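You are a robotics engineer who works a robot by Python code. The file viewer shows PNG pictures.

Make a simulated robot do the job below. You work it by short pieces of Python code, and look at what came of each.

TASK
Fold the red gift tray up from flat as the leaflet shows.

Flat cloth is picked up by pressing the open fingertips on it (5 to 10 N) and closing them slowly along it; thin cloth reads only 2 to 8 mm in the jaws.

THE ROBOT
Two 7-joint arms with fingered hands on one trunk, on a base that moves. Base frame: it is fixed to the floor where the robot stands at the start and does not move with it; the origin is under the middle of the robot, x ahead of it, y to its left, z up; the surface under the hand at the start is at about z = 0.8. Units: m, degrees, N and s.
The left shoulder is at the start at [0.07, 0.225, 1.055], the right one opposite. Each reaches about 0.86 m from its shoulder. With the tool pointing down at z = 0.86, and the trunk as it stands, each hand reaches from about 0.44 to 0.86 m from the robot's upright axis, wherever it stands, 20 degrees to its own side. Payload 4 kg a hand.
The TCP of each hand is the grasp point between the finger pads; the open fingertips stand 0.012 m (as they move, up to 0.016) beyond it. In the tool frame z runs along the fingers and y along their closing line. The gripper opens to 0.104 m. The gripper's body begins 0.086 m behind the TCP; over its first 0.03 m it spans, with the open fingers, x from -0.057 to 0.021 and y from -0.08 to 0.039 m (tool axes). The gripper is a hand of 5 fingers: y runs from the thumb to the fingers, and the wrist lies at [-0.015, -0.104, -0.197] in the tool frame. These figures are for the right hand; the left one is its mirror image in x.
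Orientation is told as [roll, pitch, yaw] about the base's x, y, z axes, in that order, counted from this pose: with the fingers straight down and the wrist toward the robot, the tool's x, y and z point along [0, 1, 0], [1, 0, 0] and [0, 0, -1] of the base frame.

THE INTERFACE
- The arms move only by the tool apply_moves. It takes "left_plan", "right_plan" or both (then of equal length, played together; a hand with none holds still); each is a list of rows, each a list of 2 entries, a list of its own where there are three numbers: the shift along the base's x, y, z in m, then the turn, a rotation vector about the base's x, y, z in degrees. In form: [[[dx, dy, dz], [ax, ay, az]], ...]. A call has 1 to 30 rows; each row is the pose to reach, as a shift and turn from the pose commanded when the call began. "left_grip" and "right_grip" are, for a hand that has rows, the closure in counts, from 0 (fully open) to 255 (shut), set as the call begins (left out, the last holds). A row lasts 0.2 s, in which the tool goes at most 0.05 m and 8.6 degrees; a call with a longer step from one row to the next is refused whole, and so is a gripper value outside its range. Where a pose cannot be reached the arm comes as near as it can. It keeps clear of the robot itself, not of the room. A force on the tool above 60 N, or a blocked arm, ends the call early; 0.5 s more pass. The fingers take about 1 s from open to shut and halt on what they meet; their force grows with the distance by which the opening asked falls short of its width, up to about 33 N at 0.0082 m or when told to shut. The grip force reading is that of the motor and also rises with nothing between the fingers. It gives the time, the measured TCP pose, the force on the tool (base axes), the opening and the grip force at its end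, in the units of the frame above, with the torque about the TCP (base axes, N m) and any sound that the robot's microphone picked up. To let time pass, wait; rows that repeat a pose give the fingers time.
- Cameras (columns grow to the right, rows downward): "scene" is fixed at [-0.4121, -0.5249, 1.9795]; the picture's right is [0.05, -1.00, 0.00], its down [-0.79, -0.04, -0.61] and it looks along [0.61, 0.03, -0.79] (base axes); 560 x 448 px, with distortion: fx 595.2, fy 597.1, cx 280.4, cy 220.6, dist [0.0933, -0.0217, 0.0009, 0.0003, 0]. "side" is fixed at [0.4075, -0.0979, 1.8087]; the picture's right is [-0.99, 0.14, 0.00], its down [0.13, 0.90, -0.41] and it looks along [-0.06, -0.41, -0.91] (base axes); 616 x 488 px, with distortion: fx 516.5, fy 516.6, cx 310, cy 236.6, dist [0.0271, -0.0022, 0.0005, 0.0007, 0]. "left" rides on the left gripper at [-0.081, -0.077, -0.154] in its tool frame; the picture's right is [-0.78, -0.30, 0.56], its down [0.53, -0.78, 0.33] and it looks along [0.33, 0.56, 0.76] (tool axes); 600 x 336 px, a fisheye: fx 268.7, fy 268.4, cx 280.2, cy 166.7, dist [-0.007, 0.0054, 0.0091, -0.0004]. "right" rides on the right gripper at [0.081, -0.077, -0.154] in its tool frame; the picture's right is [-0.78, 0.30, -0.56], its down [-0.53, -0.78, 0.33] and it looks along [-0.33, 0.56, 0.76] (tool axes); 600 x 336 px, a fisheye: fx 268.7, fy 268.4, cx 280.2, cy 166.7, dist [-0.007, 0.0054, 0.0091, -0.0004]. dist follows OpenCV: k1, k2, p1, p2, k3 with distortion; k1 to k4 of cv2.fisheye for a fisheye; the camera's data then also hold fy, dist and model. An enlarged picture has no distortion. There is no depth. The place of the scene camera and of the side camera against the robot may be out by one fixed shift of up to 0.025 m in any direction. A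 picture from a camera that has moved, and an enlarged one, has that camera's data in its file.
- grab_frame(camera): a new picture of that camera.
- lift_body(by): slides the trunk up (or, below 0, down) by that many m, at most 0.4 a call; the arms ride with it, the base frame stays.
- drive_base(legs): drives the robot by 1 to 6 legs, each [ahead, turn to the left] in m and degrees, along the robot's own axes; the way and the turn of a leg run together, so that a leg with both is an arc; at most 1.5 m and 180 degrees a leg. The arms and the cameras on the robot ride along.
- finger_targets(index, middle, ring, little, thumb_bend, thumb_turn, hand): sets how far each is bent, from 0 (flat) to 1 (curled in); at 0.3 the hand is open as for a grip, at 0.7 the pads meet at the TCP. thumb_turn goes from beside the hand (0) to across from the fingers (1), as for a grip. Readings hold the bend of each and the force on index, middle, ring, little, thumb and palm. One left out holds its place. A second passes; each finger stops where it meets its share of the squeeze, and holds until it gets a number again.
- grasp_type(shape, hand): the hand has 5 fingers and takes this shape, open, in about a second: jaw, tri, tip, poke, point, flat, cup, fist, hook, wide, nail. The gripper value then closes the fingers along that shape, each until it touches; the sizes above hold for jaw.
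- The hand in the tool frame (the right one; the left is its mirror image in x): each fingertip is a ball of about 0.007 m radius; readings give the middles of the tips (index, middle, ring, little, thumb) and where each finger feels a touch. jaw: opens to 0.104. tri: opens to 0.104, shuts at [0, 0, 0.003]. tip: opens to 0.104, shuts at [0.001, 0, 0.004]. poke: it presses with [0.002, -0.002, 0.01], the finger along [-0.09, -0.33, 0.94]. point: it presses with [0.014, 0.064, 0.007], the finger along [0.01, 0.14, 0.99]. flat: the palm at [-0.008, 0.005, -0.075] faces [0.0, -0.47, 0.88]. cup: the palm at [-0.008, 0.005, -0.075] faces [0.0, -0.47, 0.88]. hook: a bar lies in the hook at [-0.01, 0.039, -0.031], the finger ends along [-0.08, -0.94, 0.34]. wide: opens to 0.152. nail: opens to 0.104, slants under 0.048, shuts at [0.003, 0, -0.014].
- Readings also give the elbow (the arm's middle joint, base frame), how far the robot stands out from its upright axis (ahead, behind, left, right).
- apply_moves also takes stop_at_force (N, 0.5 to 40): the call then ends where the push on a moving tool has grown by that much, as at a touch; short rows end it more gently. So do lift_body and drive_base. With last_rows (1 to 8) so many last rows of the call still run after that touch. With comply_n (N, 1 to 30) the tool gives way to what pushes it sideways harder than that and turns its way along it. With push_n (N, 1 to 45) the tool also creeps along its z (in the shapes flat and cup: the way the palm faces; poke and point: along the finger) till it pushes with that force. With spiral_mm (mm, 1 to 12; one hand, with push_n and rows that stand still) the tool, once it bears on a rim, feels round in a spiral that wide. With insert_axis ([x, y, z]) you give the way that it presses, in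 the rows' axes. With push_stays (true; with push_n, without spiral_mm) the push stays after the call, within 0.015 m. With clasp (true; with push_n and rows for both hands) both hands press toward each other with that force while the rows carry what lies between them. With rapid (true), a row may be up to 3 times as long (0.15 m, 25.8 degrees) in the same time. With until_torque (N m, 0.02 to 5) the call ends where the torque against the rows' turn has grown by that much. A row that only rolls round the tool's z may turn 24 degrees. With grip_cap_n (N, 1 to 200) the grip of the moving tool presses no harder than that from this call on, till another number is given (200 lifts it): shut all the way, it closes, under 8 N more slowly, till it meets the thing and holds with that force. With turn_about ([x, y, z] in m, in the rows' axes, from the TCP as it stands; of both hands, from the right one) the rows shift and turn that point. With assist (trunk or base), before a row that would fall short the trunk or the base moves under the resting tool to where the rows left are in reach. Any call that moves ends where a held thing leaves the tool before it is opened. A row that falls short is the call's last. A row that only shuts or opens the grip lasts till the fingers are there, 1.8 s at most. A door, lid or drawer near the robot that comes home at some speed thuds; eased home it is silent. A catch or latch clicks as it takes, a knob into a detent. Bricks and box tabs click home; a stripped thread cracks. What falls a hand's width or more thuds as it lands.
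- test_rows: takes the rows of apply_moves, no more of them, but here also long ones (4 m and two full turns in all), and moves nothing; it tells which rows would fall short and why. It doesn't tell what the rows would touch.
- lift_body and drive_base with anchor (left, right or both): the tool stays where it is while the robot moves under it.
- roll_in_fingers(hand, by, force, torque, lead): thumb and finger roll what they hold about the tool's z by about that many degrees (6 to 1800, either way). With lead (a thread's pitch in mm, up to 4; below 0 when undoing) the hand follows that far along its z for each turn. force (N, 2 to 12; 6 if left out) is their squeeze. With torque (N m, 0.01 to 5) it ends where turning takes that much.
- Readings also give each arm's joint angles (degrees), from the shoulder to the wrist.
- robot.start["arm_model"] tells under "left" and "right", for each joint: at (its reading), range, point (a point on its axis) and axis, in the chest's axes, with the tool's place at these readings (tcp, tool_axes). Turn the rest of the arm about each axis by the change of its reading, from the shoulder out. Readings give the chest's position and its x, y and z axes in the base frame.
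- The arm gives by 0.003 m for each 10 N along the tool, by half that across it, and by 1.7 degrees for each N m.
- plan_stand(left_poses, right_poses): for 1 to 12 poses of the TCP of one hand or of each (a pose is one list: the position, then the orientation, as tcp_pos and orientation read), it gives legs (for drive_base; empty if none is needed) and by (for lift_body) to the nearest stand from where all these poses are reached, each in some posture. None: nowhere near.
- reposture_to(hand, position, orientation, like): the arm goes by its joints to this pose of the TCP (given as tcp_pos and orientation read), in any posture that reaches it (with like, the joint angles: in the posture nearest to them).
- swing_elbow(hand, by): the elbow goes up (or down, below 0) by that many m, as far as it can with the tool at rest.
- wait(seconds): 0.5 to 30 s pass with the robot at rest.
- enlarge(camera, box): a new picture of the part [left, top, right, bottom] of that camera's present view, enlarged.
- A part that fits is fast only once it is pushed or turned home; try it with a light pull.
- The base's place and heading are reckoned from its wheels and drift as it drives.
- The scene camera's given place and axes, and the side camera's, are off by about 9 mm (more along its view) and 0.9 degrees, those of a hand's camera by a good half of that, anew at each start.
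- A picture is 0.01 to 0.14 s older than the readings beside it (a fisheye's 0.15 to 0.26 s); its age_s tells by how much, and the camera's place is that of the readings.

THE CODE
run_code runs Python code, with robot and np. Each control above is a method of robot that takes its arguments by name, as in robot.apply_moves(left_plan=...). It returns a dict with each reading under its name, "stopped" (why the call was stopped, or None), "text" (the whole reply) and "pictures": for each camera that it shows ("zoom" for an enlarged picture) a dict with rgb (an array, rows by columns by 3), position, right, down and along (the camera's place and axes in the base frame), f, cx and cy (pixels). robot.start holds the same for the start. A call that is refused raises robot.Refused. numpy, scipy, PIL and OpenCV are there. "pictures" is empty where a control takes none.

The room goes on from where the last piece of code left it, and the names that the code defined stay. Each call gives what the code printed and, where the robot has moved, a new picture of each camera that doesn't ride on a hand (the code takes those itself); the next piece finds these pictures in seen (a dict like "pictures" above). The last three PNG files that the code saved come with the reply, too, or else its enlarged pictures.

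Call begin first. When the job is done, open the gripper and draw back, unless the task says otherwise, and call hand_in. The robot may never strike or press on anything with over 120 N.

Request:
begin()

```text
The code runs in /workdir/runs/start0.
clock: 0.0
left_tcp_pos: [0.5583, -0.0396, 1.1226]
left_orientation: [-0.1, 0.0, 0.1]
left_wrist_force: [0.0, -0.1, 0.0]
left_torque: [-0.02, -0.02, -0.02]
left_opening: 0.1035
left_gripper_force: 0.0
left_shape: jaw
left_bend: [0.3, 0.3, 0.3, 0.3, 0.3, 0.97]
left_finger forces: [0.0, 0.1, 0.1, 0.0, 0.1, 0.0]
left_fingertips: [[-0.0055, 0.0583, 0.0029], [0.0115, 0.0584, 0.0035], [0.028, 0.0609, 0.0], [0.0435, 0.0571, -0.0187], [0.0, -0.0588, 0.0015]]
left_joint angles: [99.8, -0.3, -51.6, 75.7, 50.1, -115.2, 57.2]
left_elbow: [0.3928, 0.2069, 1.1212]
right_tcp_pos: [0.3515, -0.3684, 1.0467]
right_orientation: [0.0, 0.0, -0.1]
right_wrist_force: [0.1, -0.3, 0.1]
right_torque: [0.01, -0.01, 0.01]
right_opening: 0.1035
right_gripper_force: 0.1
right_shape: jaw
right_bend: [0.3, 0.3, 0.3, 0.3, 0.3, 0.97]
right_finger forces: [0.1, 0.1, 0.0, 0.0, 0.0, 0.0]
right_fingertips: [[0.0058, 0.0575, 0.0025], [-0.0114, 0.0588, 0.0032], [-0.028, 0.0585, -0.0002], [-0.0422, 0.0569, -0.0187], [0.0005, -0.0593, 0.0024]]
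right_joint angles: [38.9, 132.0, -17.1, 130.8, 118.1, -54.7, 24.4]
right_elbow: [-0.047, -0.4734, 1.2365]
trunk travel left (down, up): [-0.55, 0.39]
robot x, y, heading: [0.001, -0.0004, -0.1]
stands out: [0.636, 0.27, 0.308, 0.552]
chest position: [0.0009, -0.0008, 1.0555]
chest axes: [[1.0, 0.0, -0.0001], [0.0, 1.0, 0.0002], [0.0001, -0.0002, 1.0]]
at 0 s; pictures: scene, side
```

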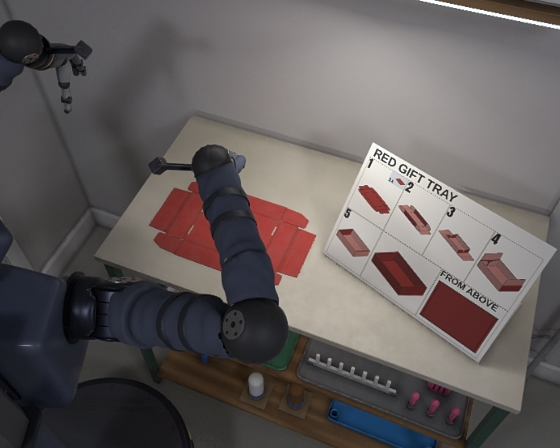

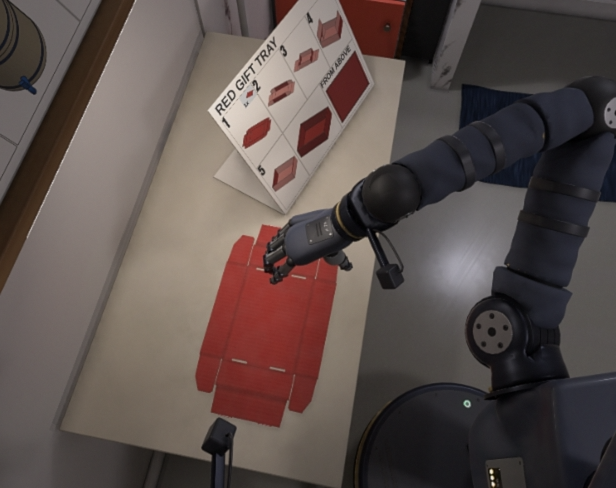

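```python
from PIL import Image
import cv2
def save(p,name,scale=1):
    im=Image.fromarray(np.asarray(p['rgb']).astype(np.uint8))
    if scale!=1: im=im.resize((int(im.width*scale),int(im.height*scale)),Image.LANCZOS)
    im.save(name)
r=robot.enlarge(camera='scene',box=[320,135,560,365]); print(r['text']); save(r['pictures']['zoom'],'a.png')
r=robot.enlarge(camera='scene',box=[345,145,445,245]); save(r['pictures']['zoom'],'b.png')
r=robot.enlarge(camera='side',box=[180,210,360,440]); save(r['pictures']['zoom'],'c.png')
print(robot.start.keys())
print(robot.start['arm_model'])
```

```text
1.95 times; it has an f, cx and cy of its own
dict_keys(['stopped', 'text', 'clock', 'left_tcp_pos', 'left_orientation', 'left_wrist_force', 'left_torque', 'left_opening', 'left_gripper_force', 'left_shape', 'left_bend', 'left_finger forces', 'left_fingertips', 'left_joint angles', 'left_elbow', 'right_tcp_pos', 'right_orientation', 'right_wrist_force', 'right_torque', 'right_opening', 'right_gripper_force', 'right_shape', 'right_bend', 'right_finger forces', 'right_fingertips', 'right_joint angles', 'right_elbow', 'trunk travel left (down, up)', 'robot x, y, heading', 'stands out', 'chest position', 'chest axes', 'pictures', 'arm_model'])
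{'left': {'at': [99.76, -0.35, -51.56, 75.74, 50.13, -115.17, 57.17], 'range': [[-66.0, 170.0], [-23.0, 147.0], [-147.0, 147.0], [2.0, 144.0], [-164.0, 164.0], [-115.0, 115.0], [-172.0, 172.0]], 'point': [[0.0699, 0.1552, 0.0], [0.0699, 0.2252, 0.0], [0.1674, 0.2246, 0.0168], [0.3929, 0.2075, 0.0682], [0.426, 0.1358, 0.1315], [0.4547, -0.0245, 0.2653], [0.4878, -0.0245, 0.2214]], 'axis': [[0.0, -1.0, 0.0002], [-0.1696, 0.0002, 0.9855], [-0.9855, 0.006, -0.1696], [0.1291, -0.6218, -0.7724], [-0.1361, 0.7605, -0.6349], [-0.671, -0.5422, -0.5057], [-0.6018, -0.0001, 0.7987]], 'slides': [False, False, False, False, False, False, False], 'tcp': [0.5591, -0.0395, 0.0681], 'tool_axes': [[-0.0002, 1.0, 0.0], [1.0, 0.0002, 0.0], [0.0, 0.0, -1.0]]}, 'right': {'at': [38.89, 132.01, -17.08, 130.83, 118.1, -54.68, 24.4], 'range': [[-66.0, 170.0], [-23.0, 147.0], [-147.0, 147.0], [2.0, 144.0], [-164.0, 164.0], [-115.0, 115.0], [-172.0, 172.0]], 'point': [[0.0699, -0.1548, 0.0001], [0.0699, -0.2248, 0.0001], [0.0282, -0.2984, 0.0517], [-0.0512, -0.4739, 0.1806], [0.0473, -0.4543, 0.1927], [0.2458, -0.3832, 0.1896], [0.2789, -0.3832, 0.1456]], 'axis': [[0.0, -1.0, 0.0002], [-0.7782, -0.0001, -0.628], [-0.4203, -0.7429, 0.521], [-0.2175, 0.6399, 0.737], [0.9414, 0.3371, -0.0149], [0.33, -0.9106, 0.2488], [0.6017, -0.0002, -0.7987]], 'slides': [False, False, False, False, False, False, False], 'tcp': [0.3502, -0.3683, -0.0077], 'tool_axes': [[0.0, 1.0, -0.0003], [1.0, 0.0, -0.0002], [-0.0002, -0.0003, -1.0]]}}
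at 0 s; pictures: a.png, b.png, c.png
```

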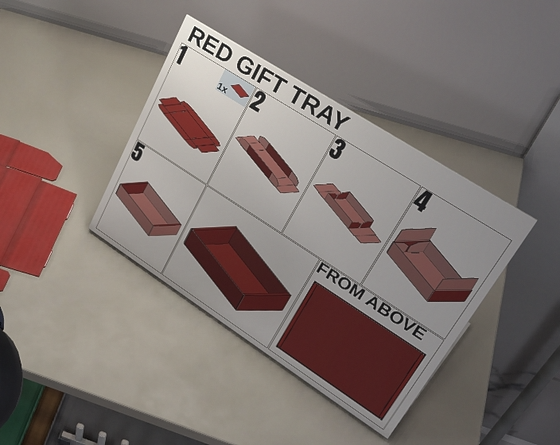

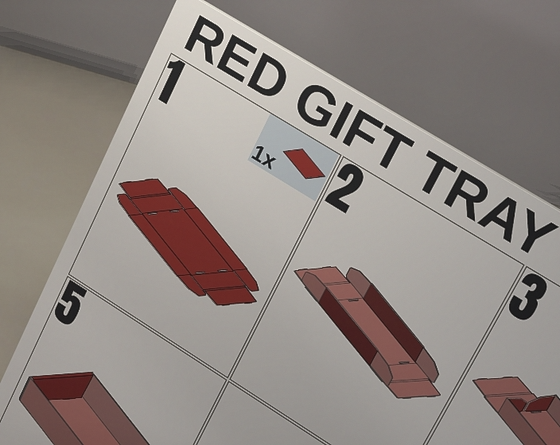

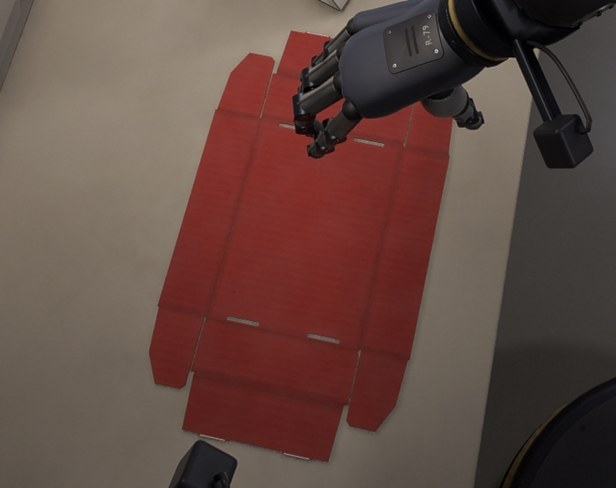

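```python
r=robot.enlarge(camera='scene',box=[390,195,480,267]); save(r['pictures']['zoom'],'a.png',1.6)
r=robot.enlarge(camera='scene',box=[450,230,540,302]); save(r['pictures']['zoom'],'b.png',1.6)
r=robot.enlarge(camera='scene',box=[330,215,435,300]); save(r['pictures']['zoom'],'c.png',1.6)
```

```text
at 0 s; pictures: a.png, b.png, c.png
```

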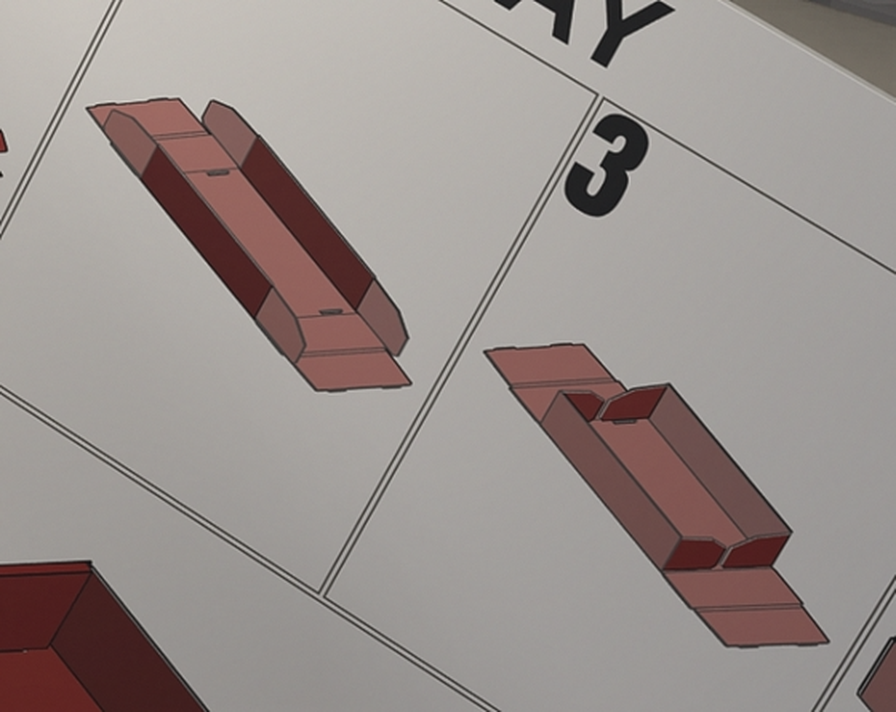

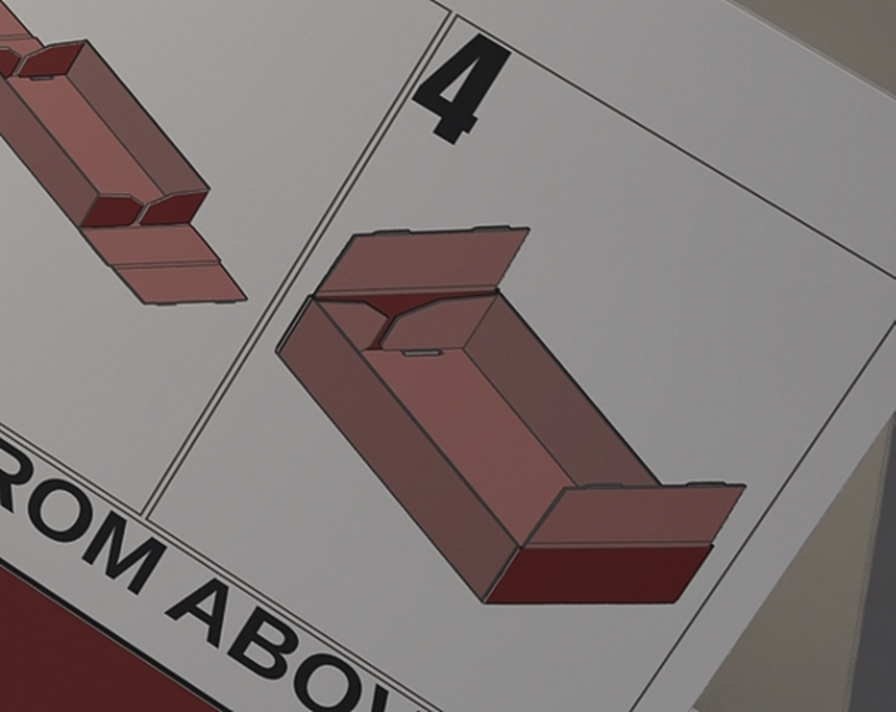

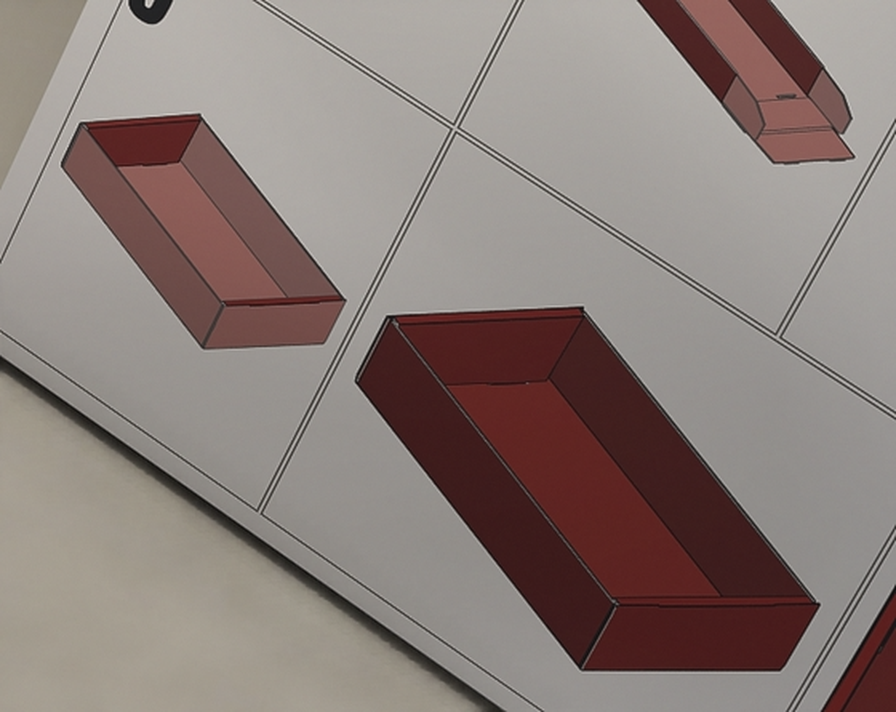

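```python
from scipy.spatial.transform import Rotation as Rot
for k,v in robot.start['pictures'].items():
    print(k,{a:b for a,b in v.items() if a!='rgb'})
L=robot.grab_frame(camera='left'); R_=robot.grab_frame(camera='right')
print(R_['text']); print({a:b for a,b in R_['pictures']['right'].items() if a!='rgb'})
save(L['pictures']['left'],'a.png',1.6); save(R_['pictures']['right'],'b.png',1.6)
```

```text
scene {'position': array([-0.4121, -0.5249,  1.9795]), 'right': array([ 0.0498, -0.9988,  0.    ]), 'down': array([-0.7915, -0.0395, -0.6099]), 'along': array([ 0.6092,  0.0304, -0.7924]), 'f': 595.2, 'cx': 280.4, 'cy': 220.6, 'fy': 597.1, 'dist': array([ 0.0933, -0.0217,  0.0009,  0.0003,  0.    ]), 'model': 'radial', 'age_s': 0.13}
right {'position': array([ 0.2727, -0.2874,  1.1998]), 'right': array([ 0.2957, -0.7753,  0.558 ]), 'down': array([-0.7763, -0.5354, -0.3327]), 'along': array([ 0.5568, -0.3347, -0.7602]), 'f': 268.7, 'cx': 280.2, 'cy': 166.7, 'fy': 268.4, 'dist': array([-0.007 ,  0.0054,  0.0091, -0.0004]), 'model': 'fisheye', 'age_s': 0.197}
left {'position': array([ 0.482 , -0.12  ,  1.2776]), 'right': array([-0.2955, -0.7764, -0.5567]), 'down': array([-0.7772,  0.5342, -0.3324]), 'along': array([ 0.5555,  0.3345, -0.7613]), 'f': 268.7, 'cx': 280.2, 'cy': 166.7, 'fy': 268.4, 'dist': array([-0.007 ,  0.0054,  0.0091, -0.0004]), 'model': 'fisheye', 'age_s': 0.237}
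side {'position': array([ 0.4075, -0.0979,  1.8087]), 'right': array([-0.9898,  0.1426,  0.    ]), 'down': array([ 0.1297,  0.9005, -0.415 ]), 'along': array([-0.0592, -0.4108, -0.9098]), 'f': 516.5, 'cx': 310.0, 'cy': 236.6, 'fy': 516.6, 'dist': array([ 0.0271, -0.0022,  0.0005,  0.0007,  0.    ]), 'model': 'radial', 'age_s': 0.132}
taken
{'position': array([ 0.2727, -0.2874,  1.1998]), 'right': array([ 0.2957, -0.7753,  0.558 ]), 'down': array([-0.7763, -0.5354, -0.3327]), 'along': array([ 0.5568, -0.3347, -0.7602]), 'f': 268.7, 'cx': 280.2, 'cy': 166.7, 'fy': 268.4, 'dist': array([-0.007 ,  0.0054,  0.0091, -0.0004]), 'model': 'fisheye', 'age_s': 0.197}
at 0 s; pictures: a.png, b.png
```

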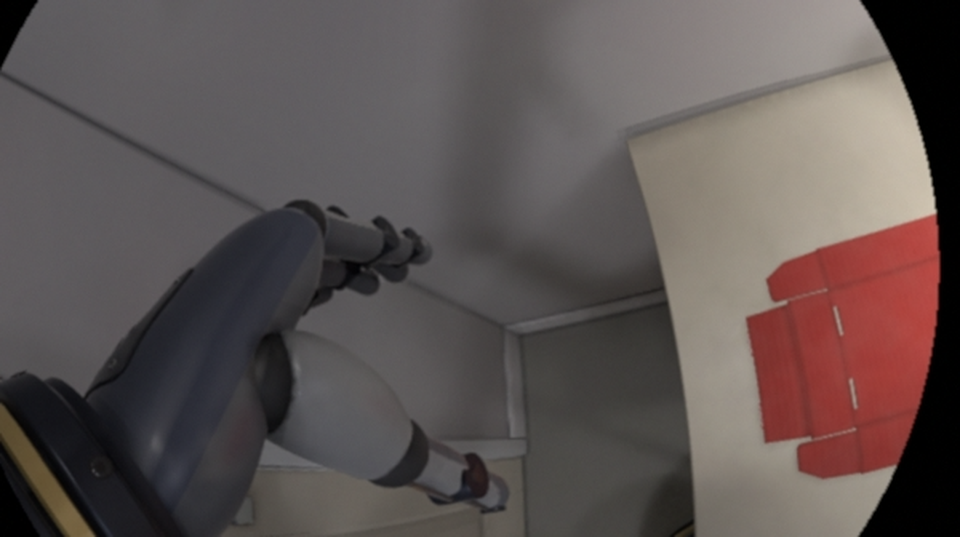

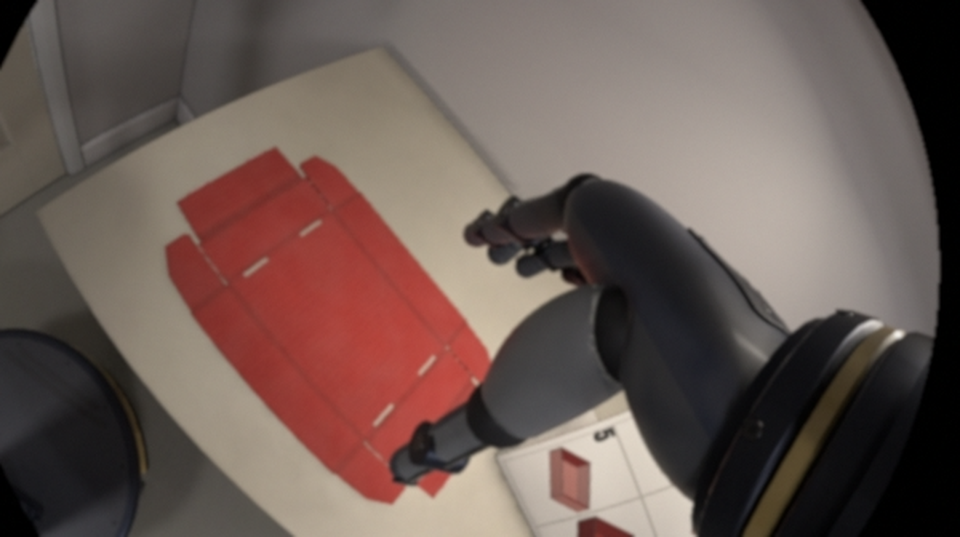

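```python
def proj(p,X):
    X=np.asarray(X,float); d=X-p['position']
    x=d@p['right']; y=d@p['down']; z=d@p['along']
    fy=p.get('fy',p['f']); m=p.get('model',None)
    if m=='fisheye':
        r=np.hypot(x,y); th=np.arctan2(r,z); k=p['dist']
        td=th*(1+k[0]*th**2+k[1]*th**4+k[2]*th**6+k[3]*th**8)
        s=td/np.maximum(r,1e-9); a=x*s; b=y*s
    else:
        a=x/z; b=y/z
        if m=='radial':
            k1,k2,p1,p2,k3=p['dist']; r2=a*a+b*b; g=1+k1*r2+k2*r2*r2+k3*r2**3
            a,b=a*g+2*p1*a*b+p2*(r2+2*a*a), b*g+p1*(r2+2*b*b)+2*p2*a*b
    return np.stack([p['f']*a+p['cx'],fy*b+p['cy']],-1)
def ray(p,u,v):
    fy=p.get('fy',p['f']); m=p.get('model',None)
    K=np.array([[p['f'],0,p['cx']],[0,fy,p['cy']],[0,0,1.]])
    pt=np.array([[[u,v]]],float)
    if m=='fisheye': a,b=cv2.fisheye.undistortPoints(pt,K,np.array(p['dist'],float))[0,0]
    elif m=='radial': a,b=cv2.undistortPoints(pt,K,np.array(p['dist'],float))[0,0]
    else: a,b=(u-p['cx'])/p['f'],(v-p['cy'])/fy
    d=a*p['right']+b*p['down']+p['along']; return d/np.linalg.norm(d)
def onz(p,u,v,z=0.8):
    d=ray(p,u,v); return p['position']+d*(z-p['position'][2])/d[2]
def tri(obs):
    A=np.zeros((3,3)); b=np.zeros(3)
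    for p,u,v in obs:
        d=ray(p,u,v); M=np.eye(3)-np.outer(d,d); A+=M; b+=M@p['position']
    X=np.linalg.solve(A,b); return X,[np.round(proj(p,X)-[u,v],1) for p,u,v in obs]
def topdown(p,xr,yr,z=0.8,res=0.001,grid=0.05):
    xs=np.arange(xr[1],xr[0],-res); ys=np.arange(yr[1],yr[0],-res)
    X,Y=np.meshgrid(xs,ys,indexing='ij'); P=np.stack([X,Y,np.full_like(X,z)],-1)
    uv=proj(p,P).astype(np.float32)
    im=cv2.remap(np.asarray(p['rgb']).astype(np.uint8),uv[...,0],uv[...,1],cv2.INTER_CUBIC)
    im=np.ascontiguousarray(im)
    if grid:
        for x in np.arange(np.ceil(xr[0]/grid)*grid,xr[1],grid):
            r=int(round((xr[1]-x)/res)); cv2.line(im,(0,r),(12,r),(0,255,255),1); cv2.putText(im,'%.2f'%x,(14,r+4),0,0.35,(0,255,255),1)
            for y in np.arange(np.ceil(yr[0]/grid)*grid,yr[1],grid):
                c=int(round((yr[1]-y)/res)); cv2.drawMarker(im,(c,r),(0,255,255),cv2.MARKER_CROSS,4,1)
        for y in np.arange(np.ceil(yr[0]/grid)*grid,yr[1],grid):
            c=int(round((yr[1]-y)/res)); cv2.putText(im,'%.2f'%y,(c-18,12),0,0.35,(0,255,255),1)
    return im
S=robot.start['pictures']
for k,n in (('side','a.png'),('right','b.png'),('scene','c.png')):
    Image.fromarray(topdown(S[k],(0.1,0.8),(-0.85,0.05))).save(n)
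```

```text
at 0 s; pictures: a.png, b.png, c.png
```

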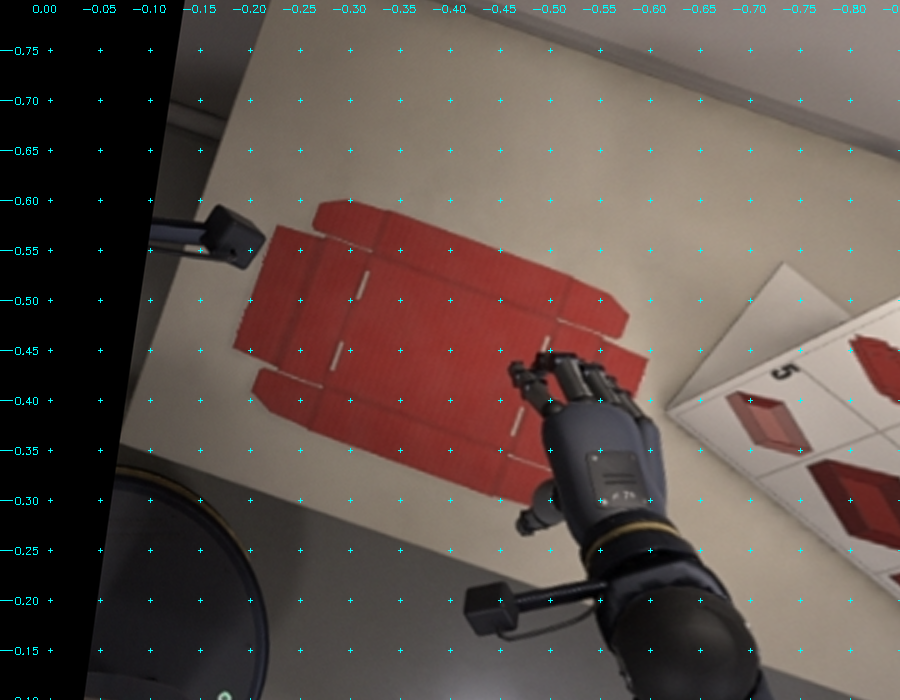

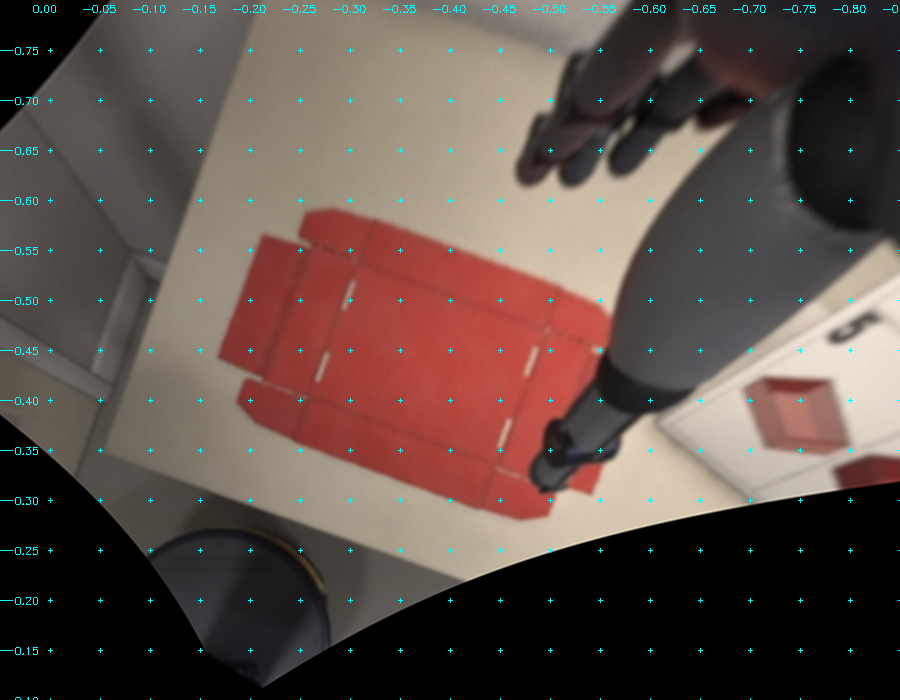

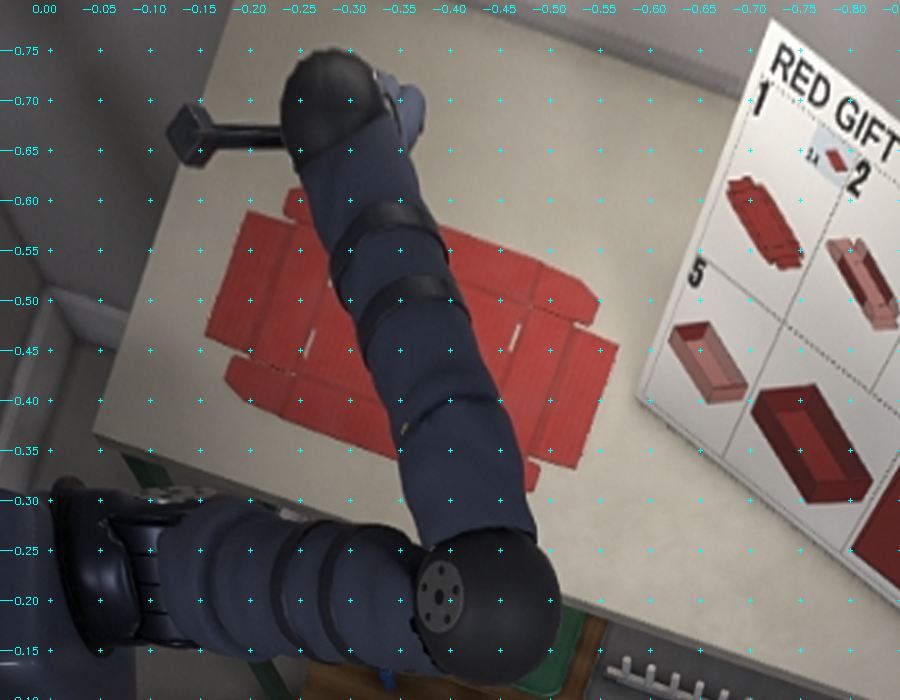

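```python
import time
r=robot.enlarge(camera='side',box=[190,345,330,440]); save(r['pictures']['zoom'],'a.png',1.6)
r=robot.enlarge(camera='scene',box=[140,170,230,265]); save(r['pictures']['zoom'],'b.png',1.6)
r=robot.enlarge(camera='scene',box=[240,195,335,295]); save(r['pictures']['zoom'],'c.png',1.6)
c,s=np.cos(np.radians(-20)),np.sin(np.radians(-20))
U=np.array([c,s,0]); V=np.array([-s,c,0])
def uv(X): return np.round([X@U,X@V,X[2]],4)
print('corner',uv(onz(S['left'],510/1.6,330/1.6,0)), 'scene corner',uv(onz(S['scene'],92,222,0)))
for n,(a,b) in dict(FL=(62,431),FR=(405,60),BR=(205,33)).items(): print(n,uv(onz(S['side'],a,b)))
print(uv(onz(S['side'],462,85,0)),uv(onz(S['side'],462,180,0)),uv(onz(S['side'],440,88,0)))
```

```text
corner [0.8797 0.6518 0.    ] scene corner [0.8859 0.6761 0.    ]
FL [0.8726 0.0691 0.8   ]
FR [ 0.3757 -0.9332  0.8   ]
BR [ 0.8974 -0.9173  0.8   ]
[ 0.0784 -1.6187 -0.    ] [ 0.0357 -1.1319  0.    ] [ 0.1715 -1.5827 -0.    ]
at 0 s; pictures: a.png, b.png, c.png
```

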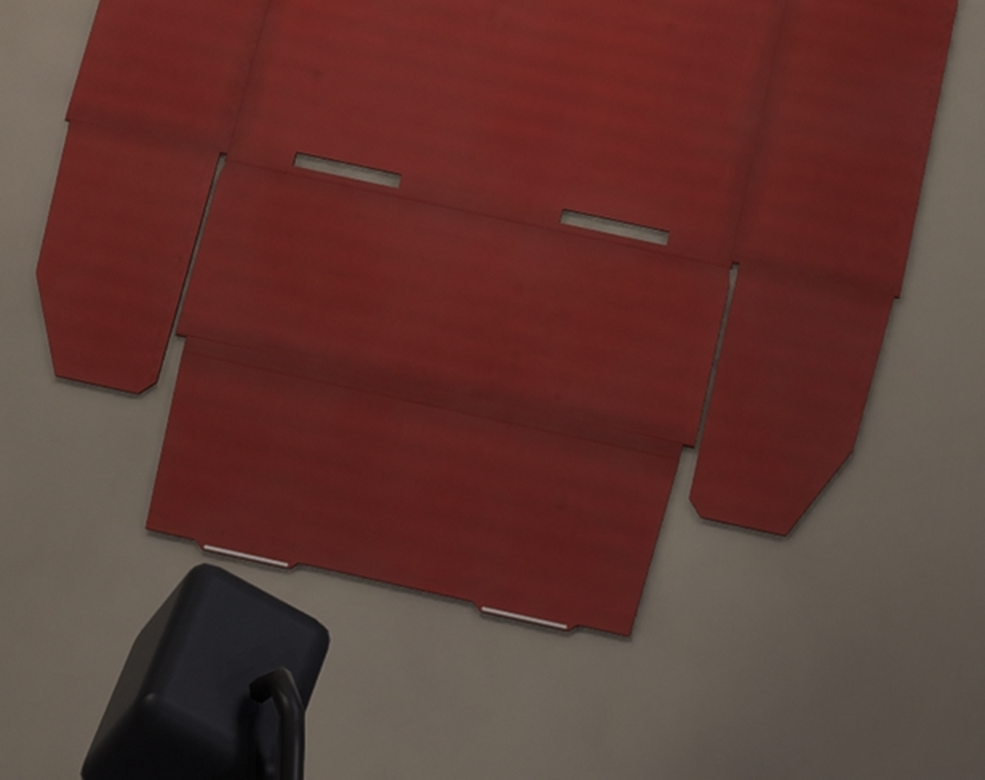

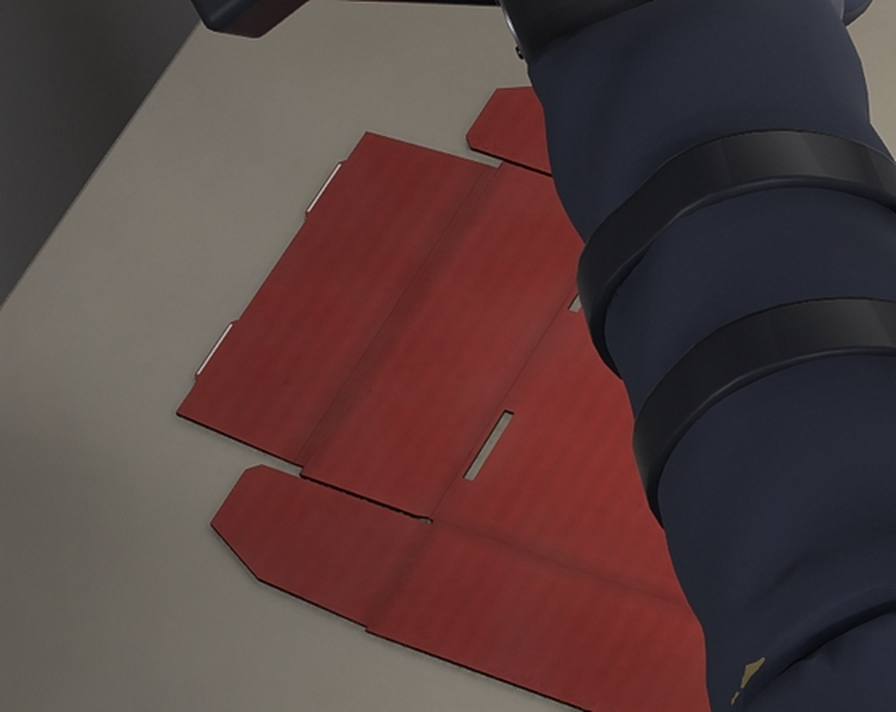

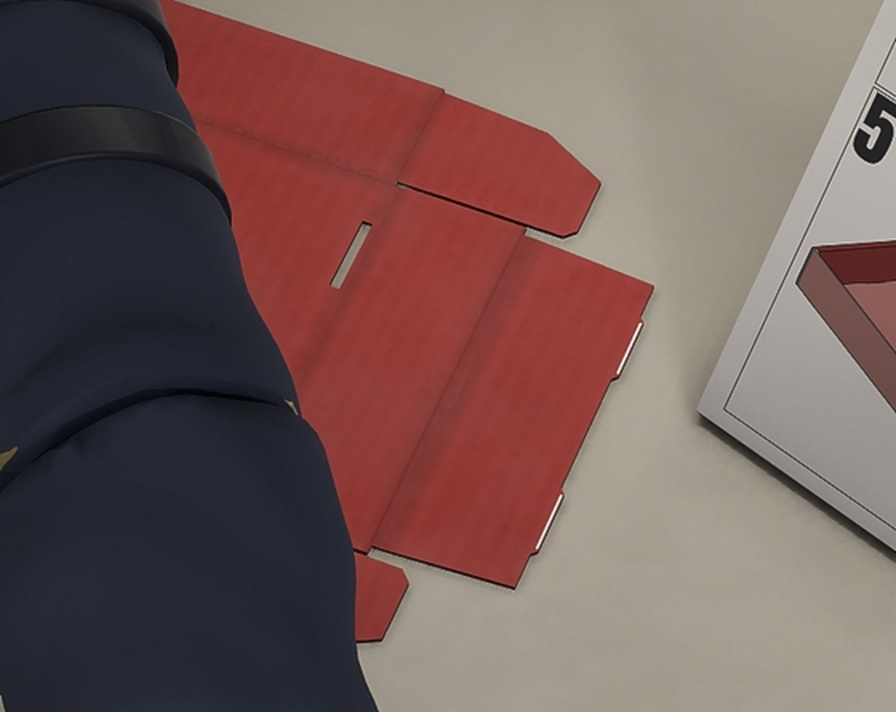

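```python
Image.fromarray(topdown(S['side'],(-1.0,1.0),(-1.5,0.8),z=0,res=0.003,grid=0.25)).save('a.png')
Image.fromarray(topdown(S['left'],(-1.0,1.2),(-1.0,1.2),z=0,res=0.003,grid=0.25)).save('b.png')
Image.fromarray(topdown(S['right'],(-1.0,1.2),(-1.0,1.2),z=0,res=0.003,grid=0.25)).save('c.png')
```

```text
at 0 s; pictures: a.png, b.png, c.png
```

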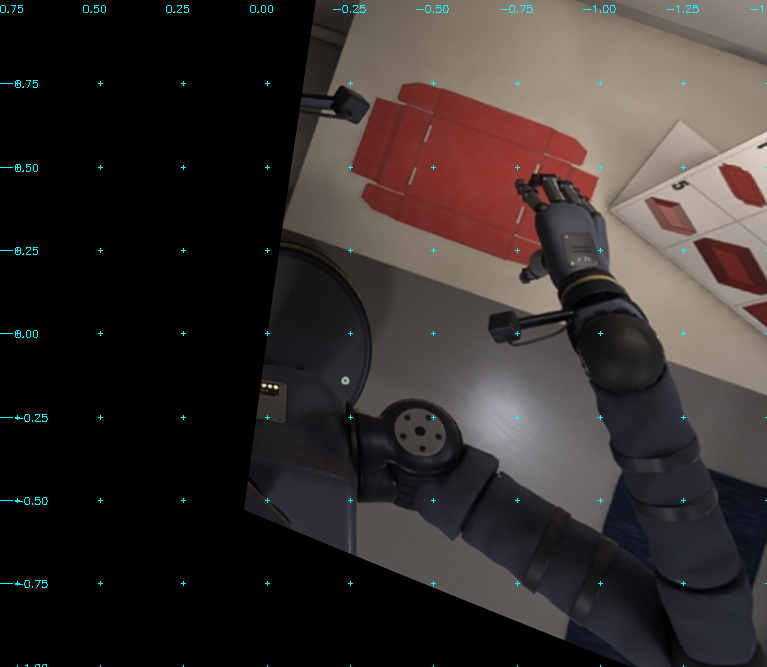

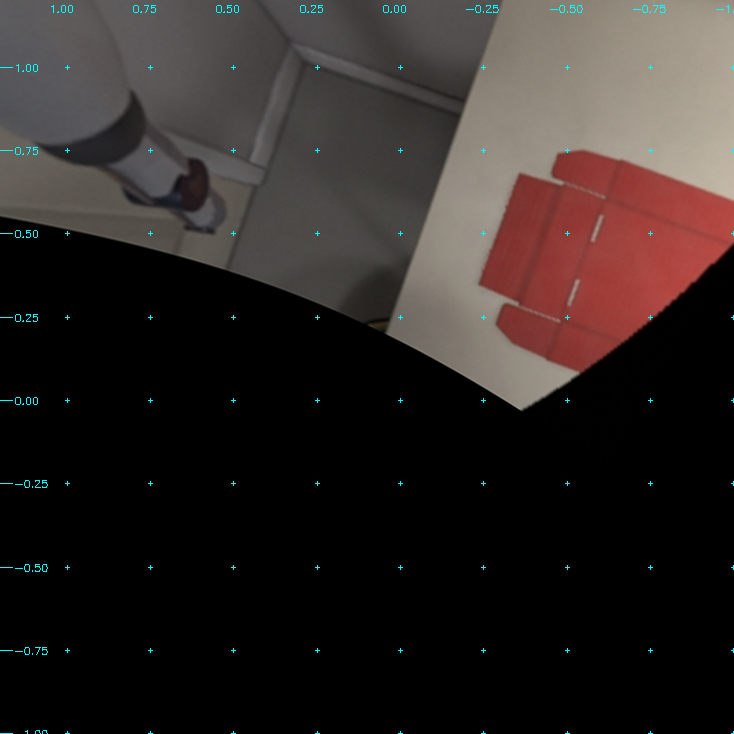

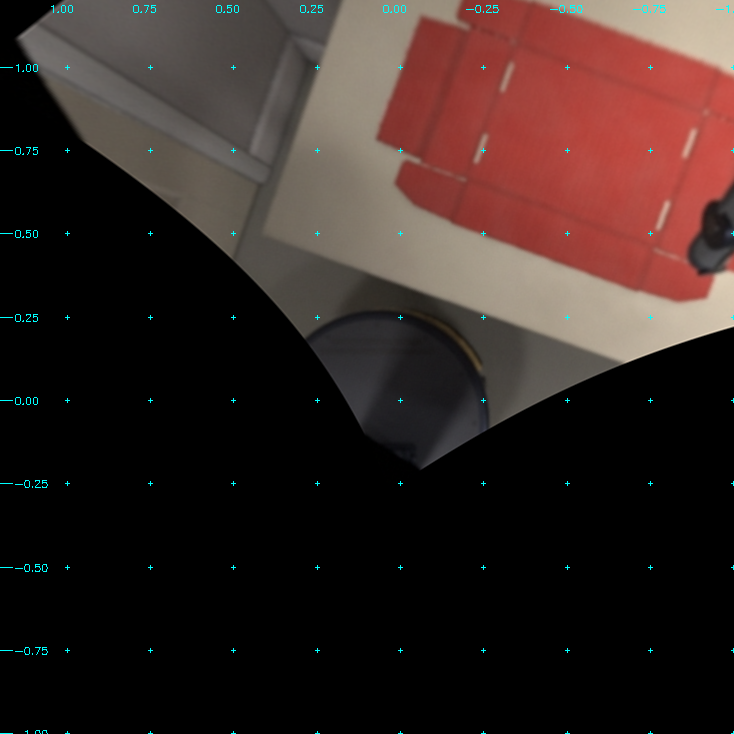

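```python
r=robot.lift_body(by=0.15); print(r['stopped'])
r=robot.drive_base(legs=[[0,25],[-0.25,0],[0,-45],[0.14,0]]); print(r['text'])
```

```text
None
clock: 9.1
left_tcp_pos: [0.4144, -0.3861, 1.2727]
left_orientation: [0.1, 0.0, -20.2]
left_wrist_force: [-0.3, 0.1, 0.0]
left_torque: [-0.02, 0.01, -0.03]
left_opening: 0.1037
left_gripper_force: 0.1
left_shape: jaw
left_bend: [0.3, 0.3, 0.3, 0.3, 0.3, 0.97]
left_finger forces: [0.0, 0.0, 0.0, 0.1, 0.1, 0.0]
left_fingertips: [[-0.0055, 0.0583, 0.0029], [0.0115, 0.0584, 0.0035], [0.028, 0.0609, 0.0], [0.0435, 0.0571, -0.0187], [0.0, -0.0588, 0.0015]]
left_joint angles: [99.9, -0.4, -51.5, 75.5, 50.1, -115.2, 57.0]
left_elbow: [0.3439, -0.0975, 1.2762]
right_tcp_pos: [0.1055, -0.6226, 1.1969]
right_orientation: [0.1, 0.0, -20.3]
right_wrist_force: [0.2, -0.5, -0.8]
right_torque: [-0.01, -0.02, 0.0]
right_opening: 0.1035
right_gripper_force: 0.0
right_shape: jaw
right_bend: [0.3, 0.3, 0.3, 0.3, 0.3, 0.97]
right_finger forces: [0.0, 0.0, 0.0, 0.0, 0.1, 0.0]
right_fingertips: [[0.0058, 0.0575, 0.0025], [-0.0114, 0.0588, 0.0032], [-0.028, 0.0585, -0.0002], [-0.0422, 0.0569, -0.0187], [0.0005, -0.0593, 0.0024]]
right_joint angles: [38.8, 132.1, -16.8, 130.6, 118.4, -54.9, 24.2]
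right_elbow: [-0.3075, -0.5808, 1.3848]
trunk travel left (down, up): [-0.698, 0.242]
robot x, y, heading: [-0.0952, -0.1545, -20.4]
stands out: [0.635, 0.27, 0.308, 0.552]
chest position: [-0.096, -0.1563, 1.2036]
chest axes: [[0.9383, -0.3459, 0.0004], [0.3459, 0.9383, 0.0002], [-0.0005, 0.0, 1.0]]
at 9 s; pictures: scene, side
```

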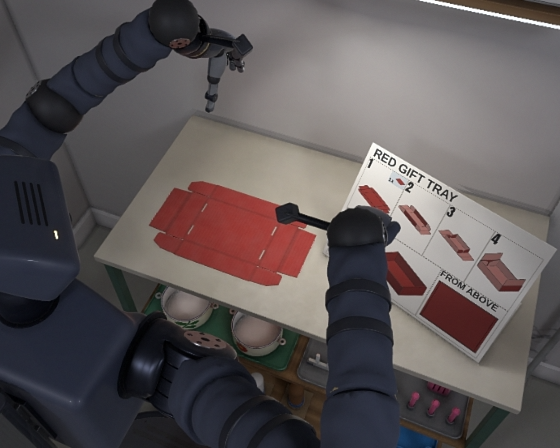

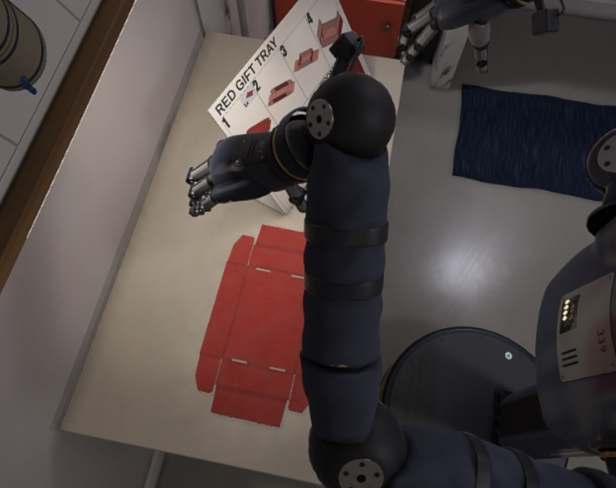

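```python
RT=Rot.from_euler('z',-20,degrees=True).as_matrix()   # table -> base
R0=np.array([[0,1,0],[1,0,0],[0,0,-1.]]).T
def E(roll=0,pitch=0,yaw=0): return Rot.from_euler('xyz',[roll,pitch,yaw],degrees=True).as_matrix()@R0
def rot(ax,a): return Rot.from_euler(ax,a,degrees=True).as_matrix()
def eul(R): return Rot.from_matrix(R@R0.T).as_euler('xyz',degrees=True)
ST={}
def upd(r):
    for k,v in r.items():
        if k not in('pictures',): ST[k]=v
    return r
upd(r)
def pose(h): return RT.T@np.array(ST[h+'_tcp_pos']), RT.T@E(*ST[h+'_orientation'])
def tips(h):
    p,R=pose(h); return p+np.array(ST[h+'_fingertips'])@R.T
def force(h): return RT.T@np.array(ST[h+'_wrist_force'])
CMD={h:pose(h) for h in('left','right')}
def sync(h=None):
    for k in ([h] if h else ['left','right']): CMD[k]=pose(k)
def show(*hs):
    for h in hs or ('left','right'):
        p,R=pose(h)
        print(h,'p',p.round(4),'e',eul(R).round(1),'F',force(h).round(1),'ff',ST[h+'_finger forces'],'q',ST[h+'_joint angles'],'idx',tips(h)[0].round(4),'th',tips(h)[4].round(4))
def interp(a,wps,step,astep):
    out=[]; p0,Ra=a
    for p1,Rb in wps:
        p1=np.array(p1,float); rv=Rot.from_matrix(Rb@Ra.T).as_rotvec()
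        n=max(1,int(np.ceil(max(np.linalg.norm(p1-p0)/step,np.degrees(np.linalg.norm(rv))/astep)-1e-9)))
        for i in range(1,n+1): out.append((p0+(p1-p0)*i/n,Rot.from_rotvec(rv*i/n).as_matrix()@Ra))
        p0,Ra=p1,Rb
    return out
def rows(h,ps):
    p0,Ra=CMD[h]
    return [[(RT@(p-p0)).tolist(),(RT@Rot.from_matrix(R@Ra.T).as_rotvec(degrees=True)).tolist()] for p,R in ps]
LOG=[]
def note_text(r):
    t=[l for l in r['text'].split('\n') if not l.split(':')[0] in r or l.split(':')[0] not in robot.start]
    if t: print('  !',t)
def go(left=None,right=None,step=0.03,astep=7,hold=0,**kw):
    P={h:interp(CMD[h],w,step,astep) for h,w in(('left',left),('right',right)) if w is not None}
    n=max(len(v) for v in P.values())
    for h in P:
        if len(P[h])<n: P[h]=P[h]+[P[h][-1]]*(n-len(P[h]))
        P[h]=P[h]+[P[h][-1]]*hold
    n+=hold
    for i in range(0,n,30):
        a={h+'_plan':rows(h,P[h][i:i+30]) for h in P}
        r=upd(robot.apply_moves(**a,**kw)); note_text(r)
        if r['stopped'] or 'push_n' in kw or 'comply_n' in kw:
            for h in P: sync(h)
            if r['stopped']: print('STOPPED',r['stopped']); return r
        else:
            for h in P:
                CMD[h]=P[h][i:i+30][-1]
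                e=np.linalg.norm(CMD[h][0]-pose(h)[0]); ea=np.degrees(Rot.from_matrix(CMD[h][1]@pose(h)[1].T).magnitude())
                if e>0.005 or ea>2.5: print('off',h,round(e,4),round(ea,1))
    return r
def test(h,wps):
    r=robot.test_rows(**{h+'_plan':rows(h,wps)}); print(h,r['text']); return r
def repos(h,p,R,like=None):
    kw={} if like is None else dict(like=[float(x) for x in like])
    r=upd(robot.reposture_to(hand=h,position=(RT@np.array(p)).tolist(),orientation=eul(RT@R).tolist(),**kw)); note_text(r); sync(h); return r
def shape(h,s): r=upd(robot.grasp_type(shape=s,hand=h)); note_text(r); return r
def fing(h,**k): r=upd(robot.finger_targets(hand=h,**k)); note_text(r); return r
AM=robot.start['arm_model']
def chest():
    return RT.T@np.array(ST['chest position']), RT.T@np.array(ST['chest axes'])
def fk(h,q,full=False):
    m=AM[h]; R=np.eye(3); t=np.zeros(3); pts=[]
    for i in range(7):
        a=np.array(m['axis'][i]); a=a/np.linalg.norm(a); c=np.array(m['point'][i])
        pts.append(R@c+t)
        Ri=Rot.from_rotvec(a*np.radians(q[i]-m['at'][i])).as_matrix()
        t=R@(c-Ri@c)+t; R=R@Ri
    cp,cR=chest()
    if abs(cR[0,0]-1)>0.05: cR=RT.T@np.array(ST['chest axes']).T
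    p=cp+cR@(R@np.array(m['tcp'])+t); Rt=cR@R@np.array(m['tool_axes']).T
    if full: return p,Rt,[cp+cR@x for x in pts]
    return p,Rt
print(chest())
for h in CMD: print(fk(h,ST[h+'_joint angles']),pose(h))
```

```text
(array([-0.03675274, -0.17970789,  1.2036    ]), array([[ 7.63408819e-01, -6.45957178e-01,  3.07473020e-04],
       [ 6.45957178e-01,  7.63408819e-01,  3.24746581e-04],
       [-5.00000000e-04,  0.00000000e+00,  1.00000000e+00]]))
(array([ 0.52251515, -0.22118527,  1.27302095]), array([[ 3.49865817e-03,  1.00002077e+00,  4.15131768e-04],
       [ 1.00002031e+00, -3.49897192e-03,  9.53247212e-04],
       [ 9.81770632e-04,  3.42675067e-04, -9.99999559e-01]])) (array([ 0.5214626 , -0.22108217,  1.2727    ]), array([[ 3.49064610e-03,  9.99993908e-01,  6.09233293e-06],
       [ 9.99992385e-01, -3.49065142e-03,  1.74531773e-03],
       [ 1.74532837e-03,  0.00000000e+00, -9.99998477e-01]]))
(array([ 0.31190648, -0.54956825,  1.19761331]), array([[ 3.74434417e-03,  1.00001990e+00, -3.65834667e-04],
       [ 1.00001944e+00, -3.74455196e-03, -9.56901806e-04],
       [-9.31153842e-04, -4.31353949e-04, -9.99999638e-01]])) (array([ 0.31207931, -0.5489695 ,  1.1969    ]), array([[ 5.23595586e-03,  9.99986292e-01,  9.13847620e-06],
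       [ 9.99984769e-01, -5.23596383e-03,  1.74530444e-03],
       [ 1.74532837e-03, -5.42101086e-20, -9.99998477e-01]]))
at 9 s; pictures: none, as the robot has not moved
```

```python
from scipy.optimize import least_squares
def chest(): return RT.T@np.array(ST['chest position']), RT.T@np.array(ST['chest axes']).T
def rodr(a,t):
    K=np.array([[0,-a[2],a[1]],[a[2],0,-a[0]],[-a[1],a[0],0]]); return np.eye(3)+np.sin(t)*K+(1-np.cos(t))*K@K
AX={h:[np.array(a)/np.linalg.norm(a) for a in AM[h]['axis']] for h in AM}
def fk(h,q,full=False,dz=0):
    m=AM[h]; R=np.eye(3); t=np.zeros(3); pts=[]
    for i in range(7):
        c=np.array(m['point'][i]); pts.append(R@c+t)
        Ri=rodr(AX[h][i],np.radians(q[i]-m['at'][i])); t=R@(c-Ri@c)+t; R=R@Ri
    cp,cR=chest(); cp=cp+[0,0,dz]
    p=cp+cR@(R@np.array(m['tcp'])+t); Rt=cR@R@np.array(m['tool_axes']).T
    if full: return p,Rt,[cp+cR@x for x in pts]
    return p,Rt
def ik(h,p,R,q0=None,dz=0,n=1,w=0.01):
    rg=np.array(AM[h]['range']); mid=rg.mean(1); half=(rg[:,1]-rg[:,0])/2
    def f(q):
        a,B=fk(h,q,dz=dz)
        return np.r_[(a-p)*10,Rot.from_matrix(B@R.T).as_rotvec()*2,w*((q-mid)/half)**3]
    res=[]
    rs=np.random.RandomState(0)
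    for i in range(n):
        s=np.array(q0 if q0 is not None else ST[h+'_joint angles'],float) if i==0 else mid+half*rs.uniform(-.7,.7,7)
        s=np.clip(s,rg[:,0]+.5,rg[:,1]-.5)
        o=least_squares(f,s,bounds=(rg[:,0],rg[:,1]),max_nfev=60,x_scale=50)
        err=np.linalg.norm(o.fun[:6]); mg=np.minimum(o.x-rg[:,0],rg[:,1]-o.x).min()
        res.append((o.cost,round(err,3),round(mg),o.x.round(0),fk(h,o.x,True,dz)[2][3].round(3)))
    res.sort(key=lambda x:x[0]); return res
for h,sg in(('left',1),('right',-1)):
  for yaw in (-90,-45,0,45,90,135):
    for pitch in (0,25):
        r_=ik(h,np.array([0.54,-0.2+sg*0.05,0.82]),E(0,pitch,-sg*yaw),n=4)[0]
        print(h,'yaw',-sg*yaw,'pitch',pitch,r_[1:])
```

```text
left yaw 90 pitch 0 (np.float64(0.0), 12, array([  75.,   -8., -103.,   46.,   66., -103.,  147.]), array([ 0.346, -0.02 ,  1.114]))
left yaw 90 pitch 25 (np.float64(0.0), 33, array([  80.,   10., -104.,   67.,  -99.,   82.,  -29.]), array([0.357, 0.08 , 1.142]))
left yaw 45 pitch 0 (np.float64(0.0), 21, array([ 72.,   7., -98.,  76.,  42., -94., 120.]), array([0.347, 0.066, 1.098]))
left yaw 45 pitch 25 (np.float64(0.0), 33, array([ 73.,  13., -92.,  70.,  65., -82., 105.]), array([0.346, 0.1  , 1.109]))
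left yaw 0 pitch 0 (np.float64(0.0), 40, array([ 57.,  21., -79.,  91.,  24., -75.,  73.]), array([0.301, 0.144, 1.036]))
left yaw 0 pitch 25 (np.float64(0.0), 37, array([ 70.,  14., -87.,  69.,  63., -75.,  58.]), array([0.341, 0.106, 1.096]))
left yaw -45 pitch 0 (np.float64(0.0), 49, array([ 51.,  26., -66.,  87.,  50., -55.,  10.]), array([0.277, 0.172, 1.018]))
left yaw -45 pitch 25 (np.float64(0.0), 36, array([ 67.,  13., -80.,  65.,  67., -72.,   7.]), array([0.336, 0.098, 1.081]))
left yaw -90 pitch 0 (np.float64(0.0), 43, array([ 58.,  20., -66.,  65.,  89., -65., -58.]), array([0.307, 0.139, 1.042]))
left yaw -90 pitch 25 (np.float64(0.0), 33, array([ 69.,  10., -83.,  60.,  79., -73., -42.]), array([0.342, 0.083, 1.09 ]))
left yaw -135 pitch 0 (np.float64(0.0), 24, array([ 72.,   1., -89.,  26., -64.,  88.,  66.]), array([0.349, 0.027, 1.103]))
left yaw -135 pitch 25 (np.float64(0.0), 31, array([ 75.,   8., -94.,  56., -87.,  76.,  93.]), array([0.352, 0.067, 1.117]))
right yaw -90 pitch 0 (np.float64(0.0), 13, array([  77.,   -1., -106.,   55.,   69., -102.,  149.]), array([ 0.352, -0.38 ,  1.125]))
right yaw -90 pitch 25 (np.float64(0.0), 34, array([  80.,   15., -105.,   71., -100.,   81.,  -31.]), array([ 0.35 , -0.474,  1.145]))
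right yaw -45 pitch 0 (np.float64(0.0), 16, array([ 62.,  14., -84.,  81.,  29., -99., 111.]), array([ 0.321, -0.464,  1.054]))
right yaw -45 pitch 25 (np.float64(0.0), 34, array([ 73.,  19., -92.,  73.,  65., -81., 103.]), array([ 0.337, -0.493,  1.11 ]))
right yaw 0 pitch 0 (np.float64(0.0), 37, array([ 42.,  21., -58.,  94.,  16., -78.,  56.]), array([ 0.25 , -0.511,  0.978]))
right yaw 0 pitch 25 (np.float64(0.0), 41, array([ 70.,  20., -87.,  72.,  63., -74.,  55.]), array([ 0.331, -0.498,  1.096]))
right yaw 45 pitch 0 (np.float64(0.0), 54, array([ 50.,  31., -64.,  88.,  53., -54.,   5.]), array([ 0.262, -0.559,  1.022]))
right yaw 45 pitch 25 (np.float64(0.0), 0, array([  49.,    9.,  -45.,   68., -140.,   89.,  172.]), array([ 0.289, -0.443,  0.999]))
right yaw 90 pitch 0 (np.float64(0.0), 41, array([ 50.,  20., -50.,  67.,  79., -74., -62.]), array([ 0.283, -0.505,  1.013]))
right yaw 90 pitch 25 (np.float64(0.0), 39, array([ 69.,  16., -83.,  64.,  80., -74., -44.]), array([ 0.335, -0.475,  1.09 ]))
right yaw 135 pitch 0 (np.float64(0.0), 27, array([ 73.,   6., -91.,  31., -62.,  88.,  65.]), array([ 0.347, -0.423,  1.105]))
right yaw 135 pitch 25 (np.float64(0.0), 36, array([ 75.,  13., -95.,  61., -86.,  76.,  91.]), array([ 0.347, -0.462,  1.12 ]))
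at 9 s; pictures: none, as the robot has not moved
```

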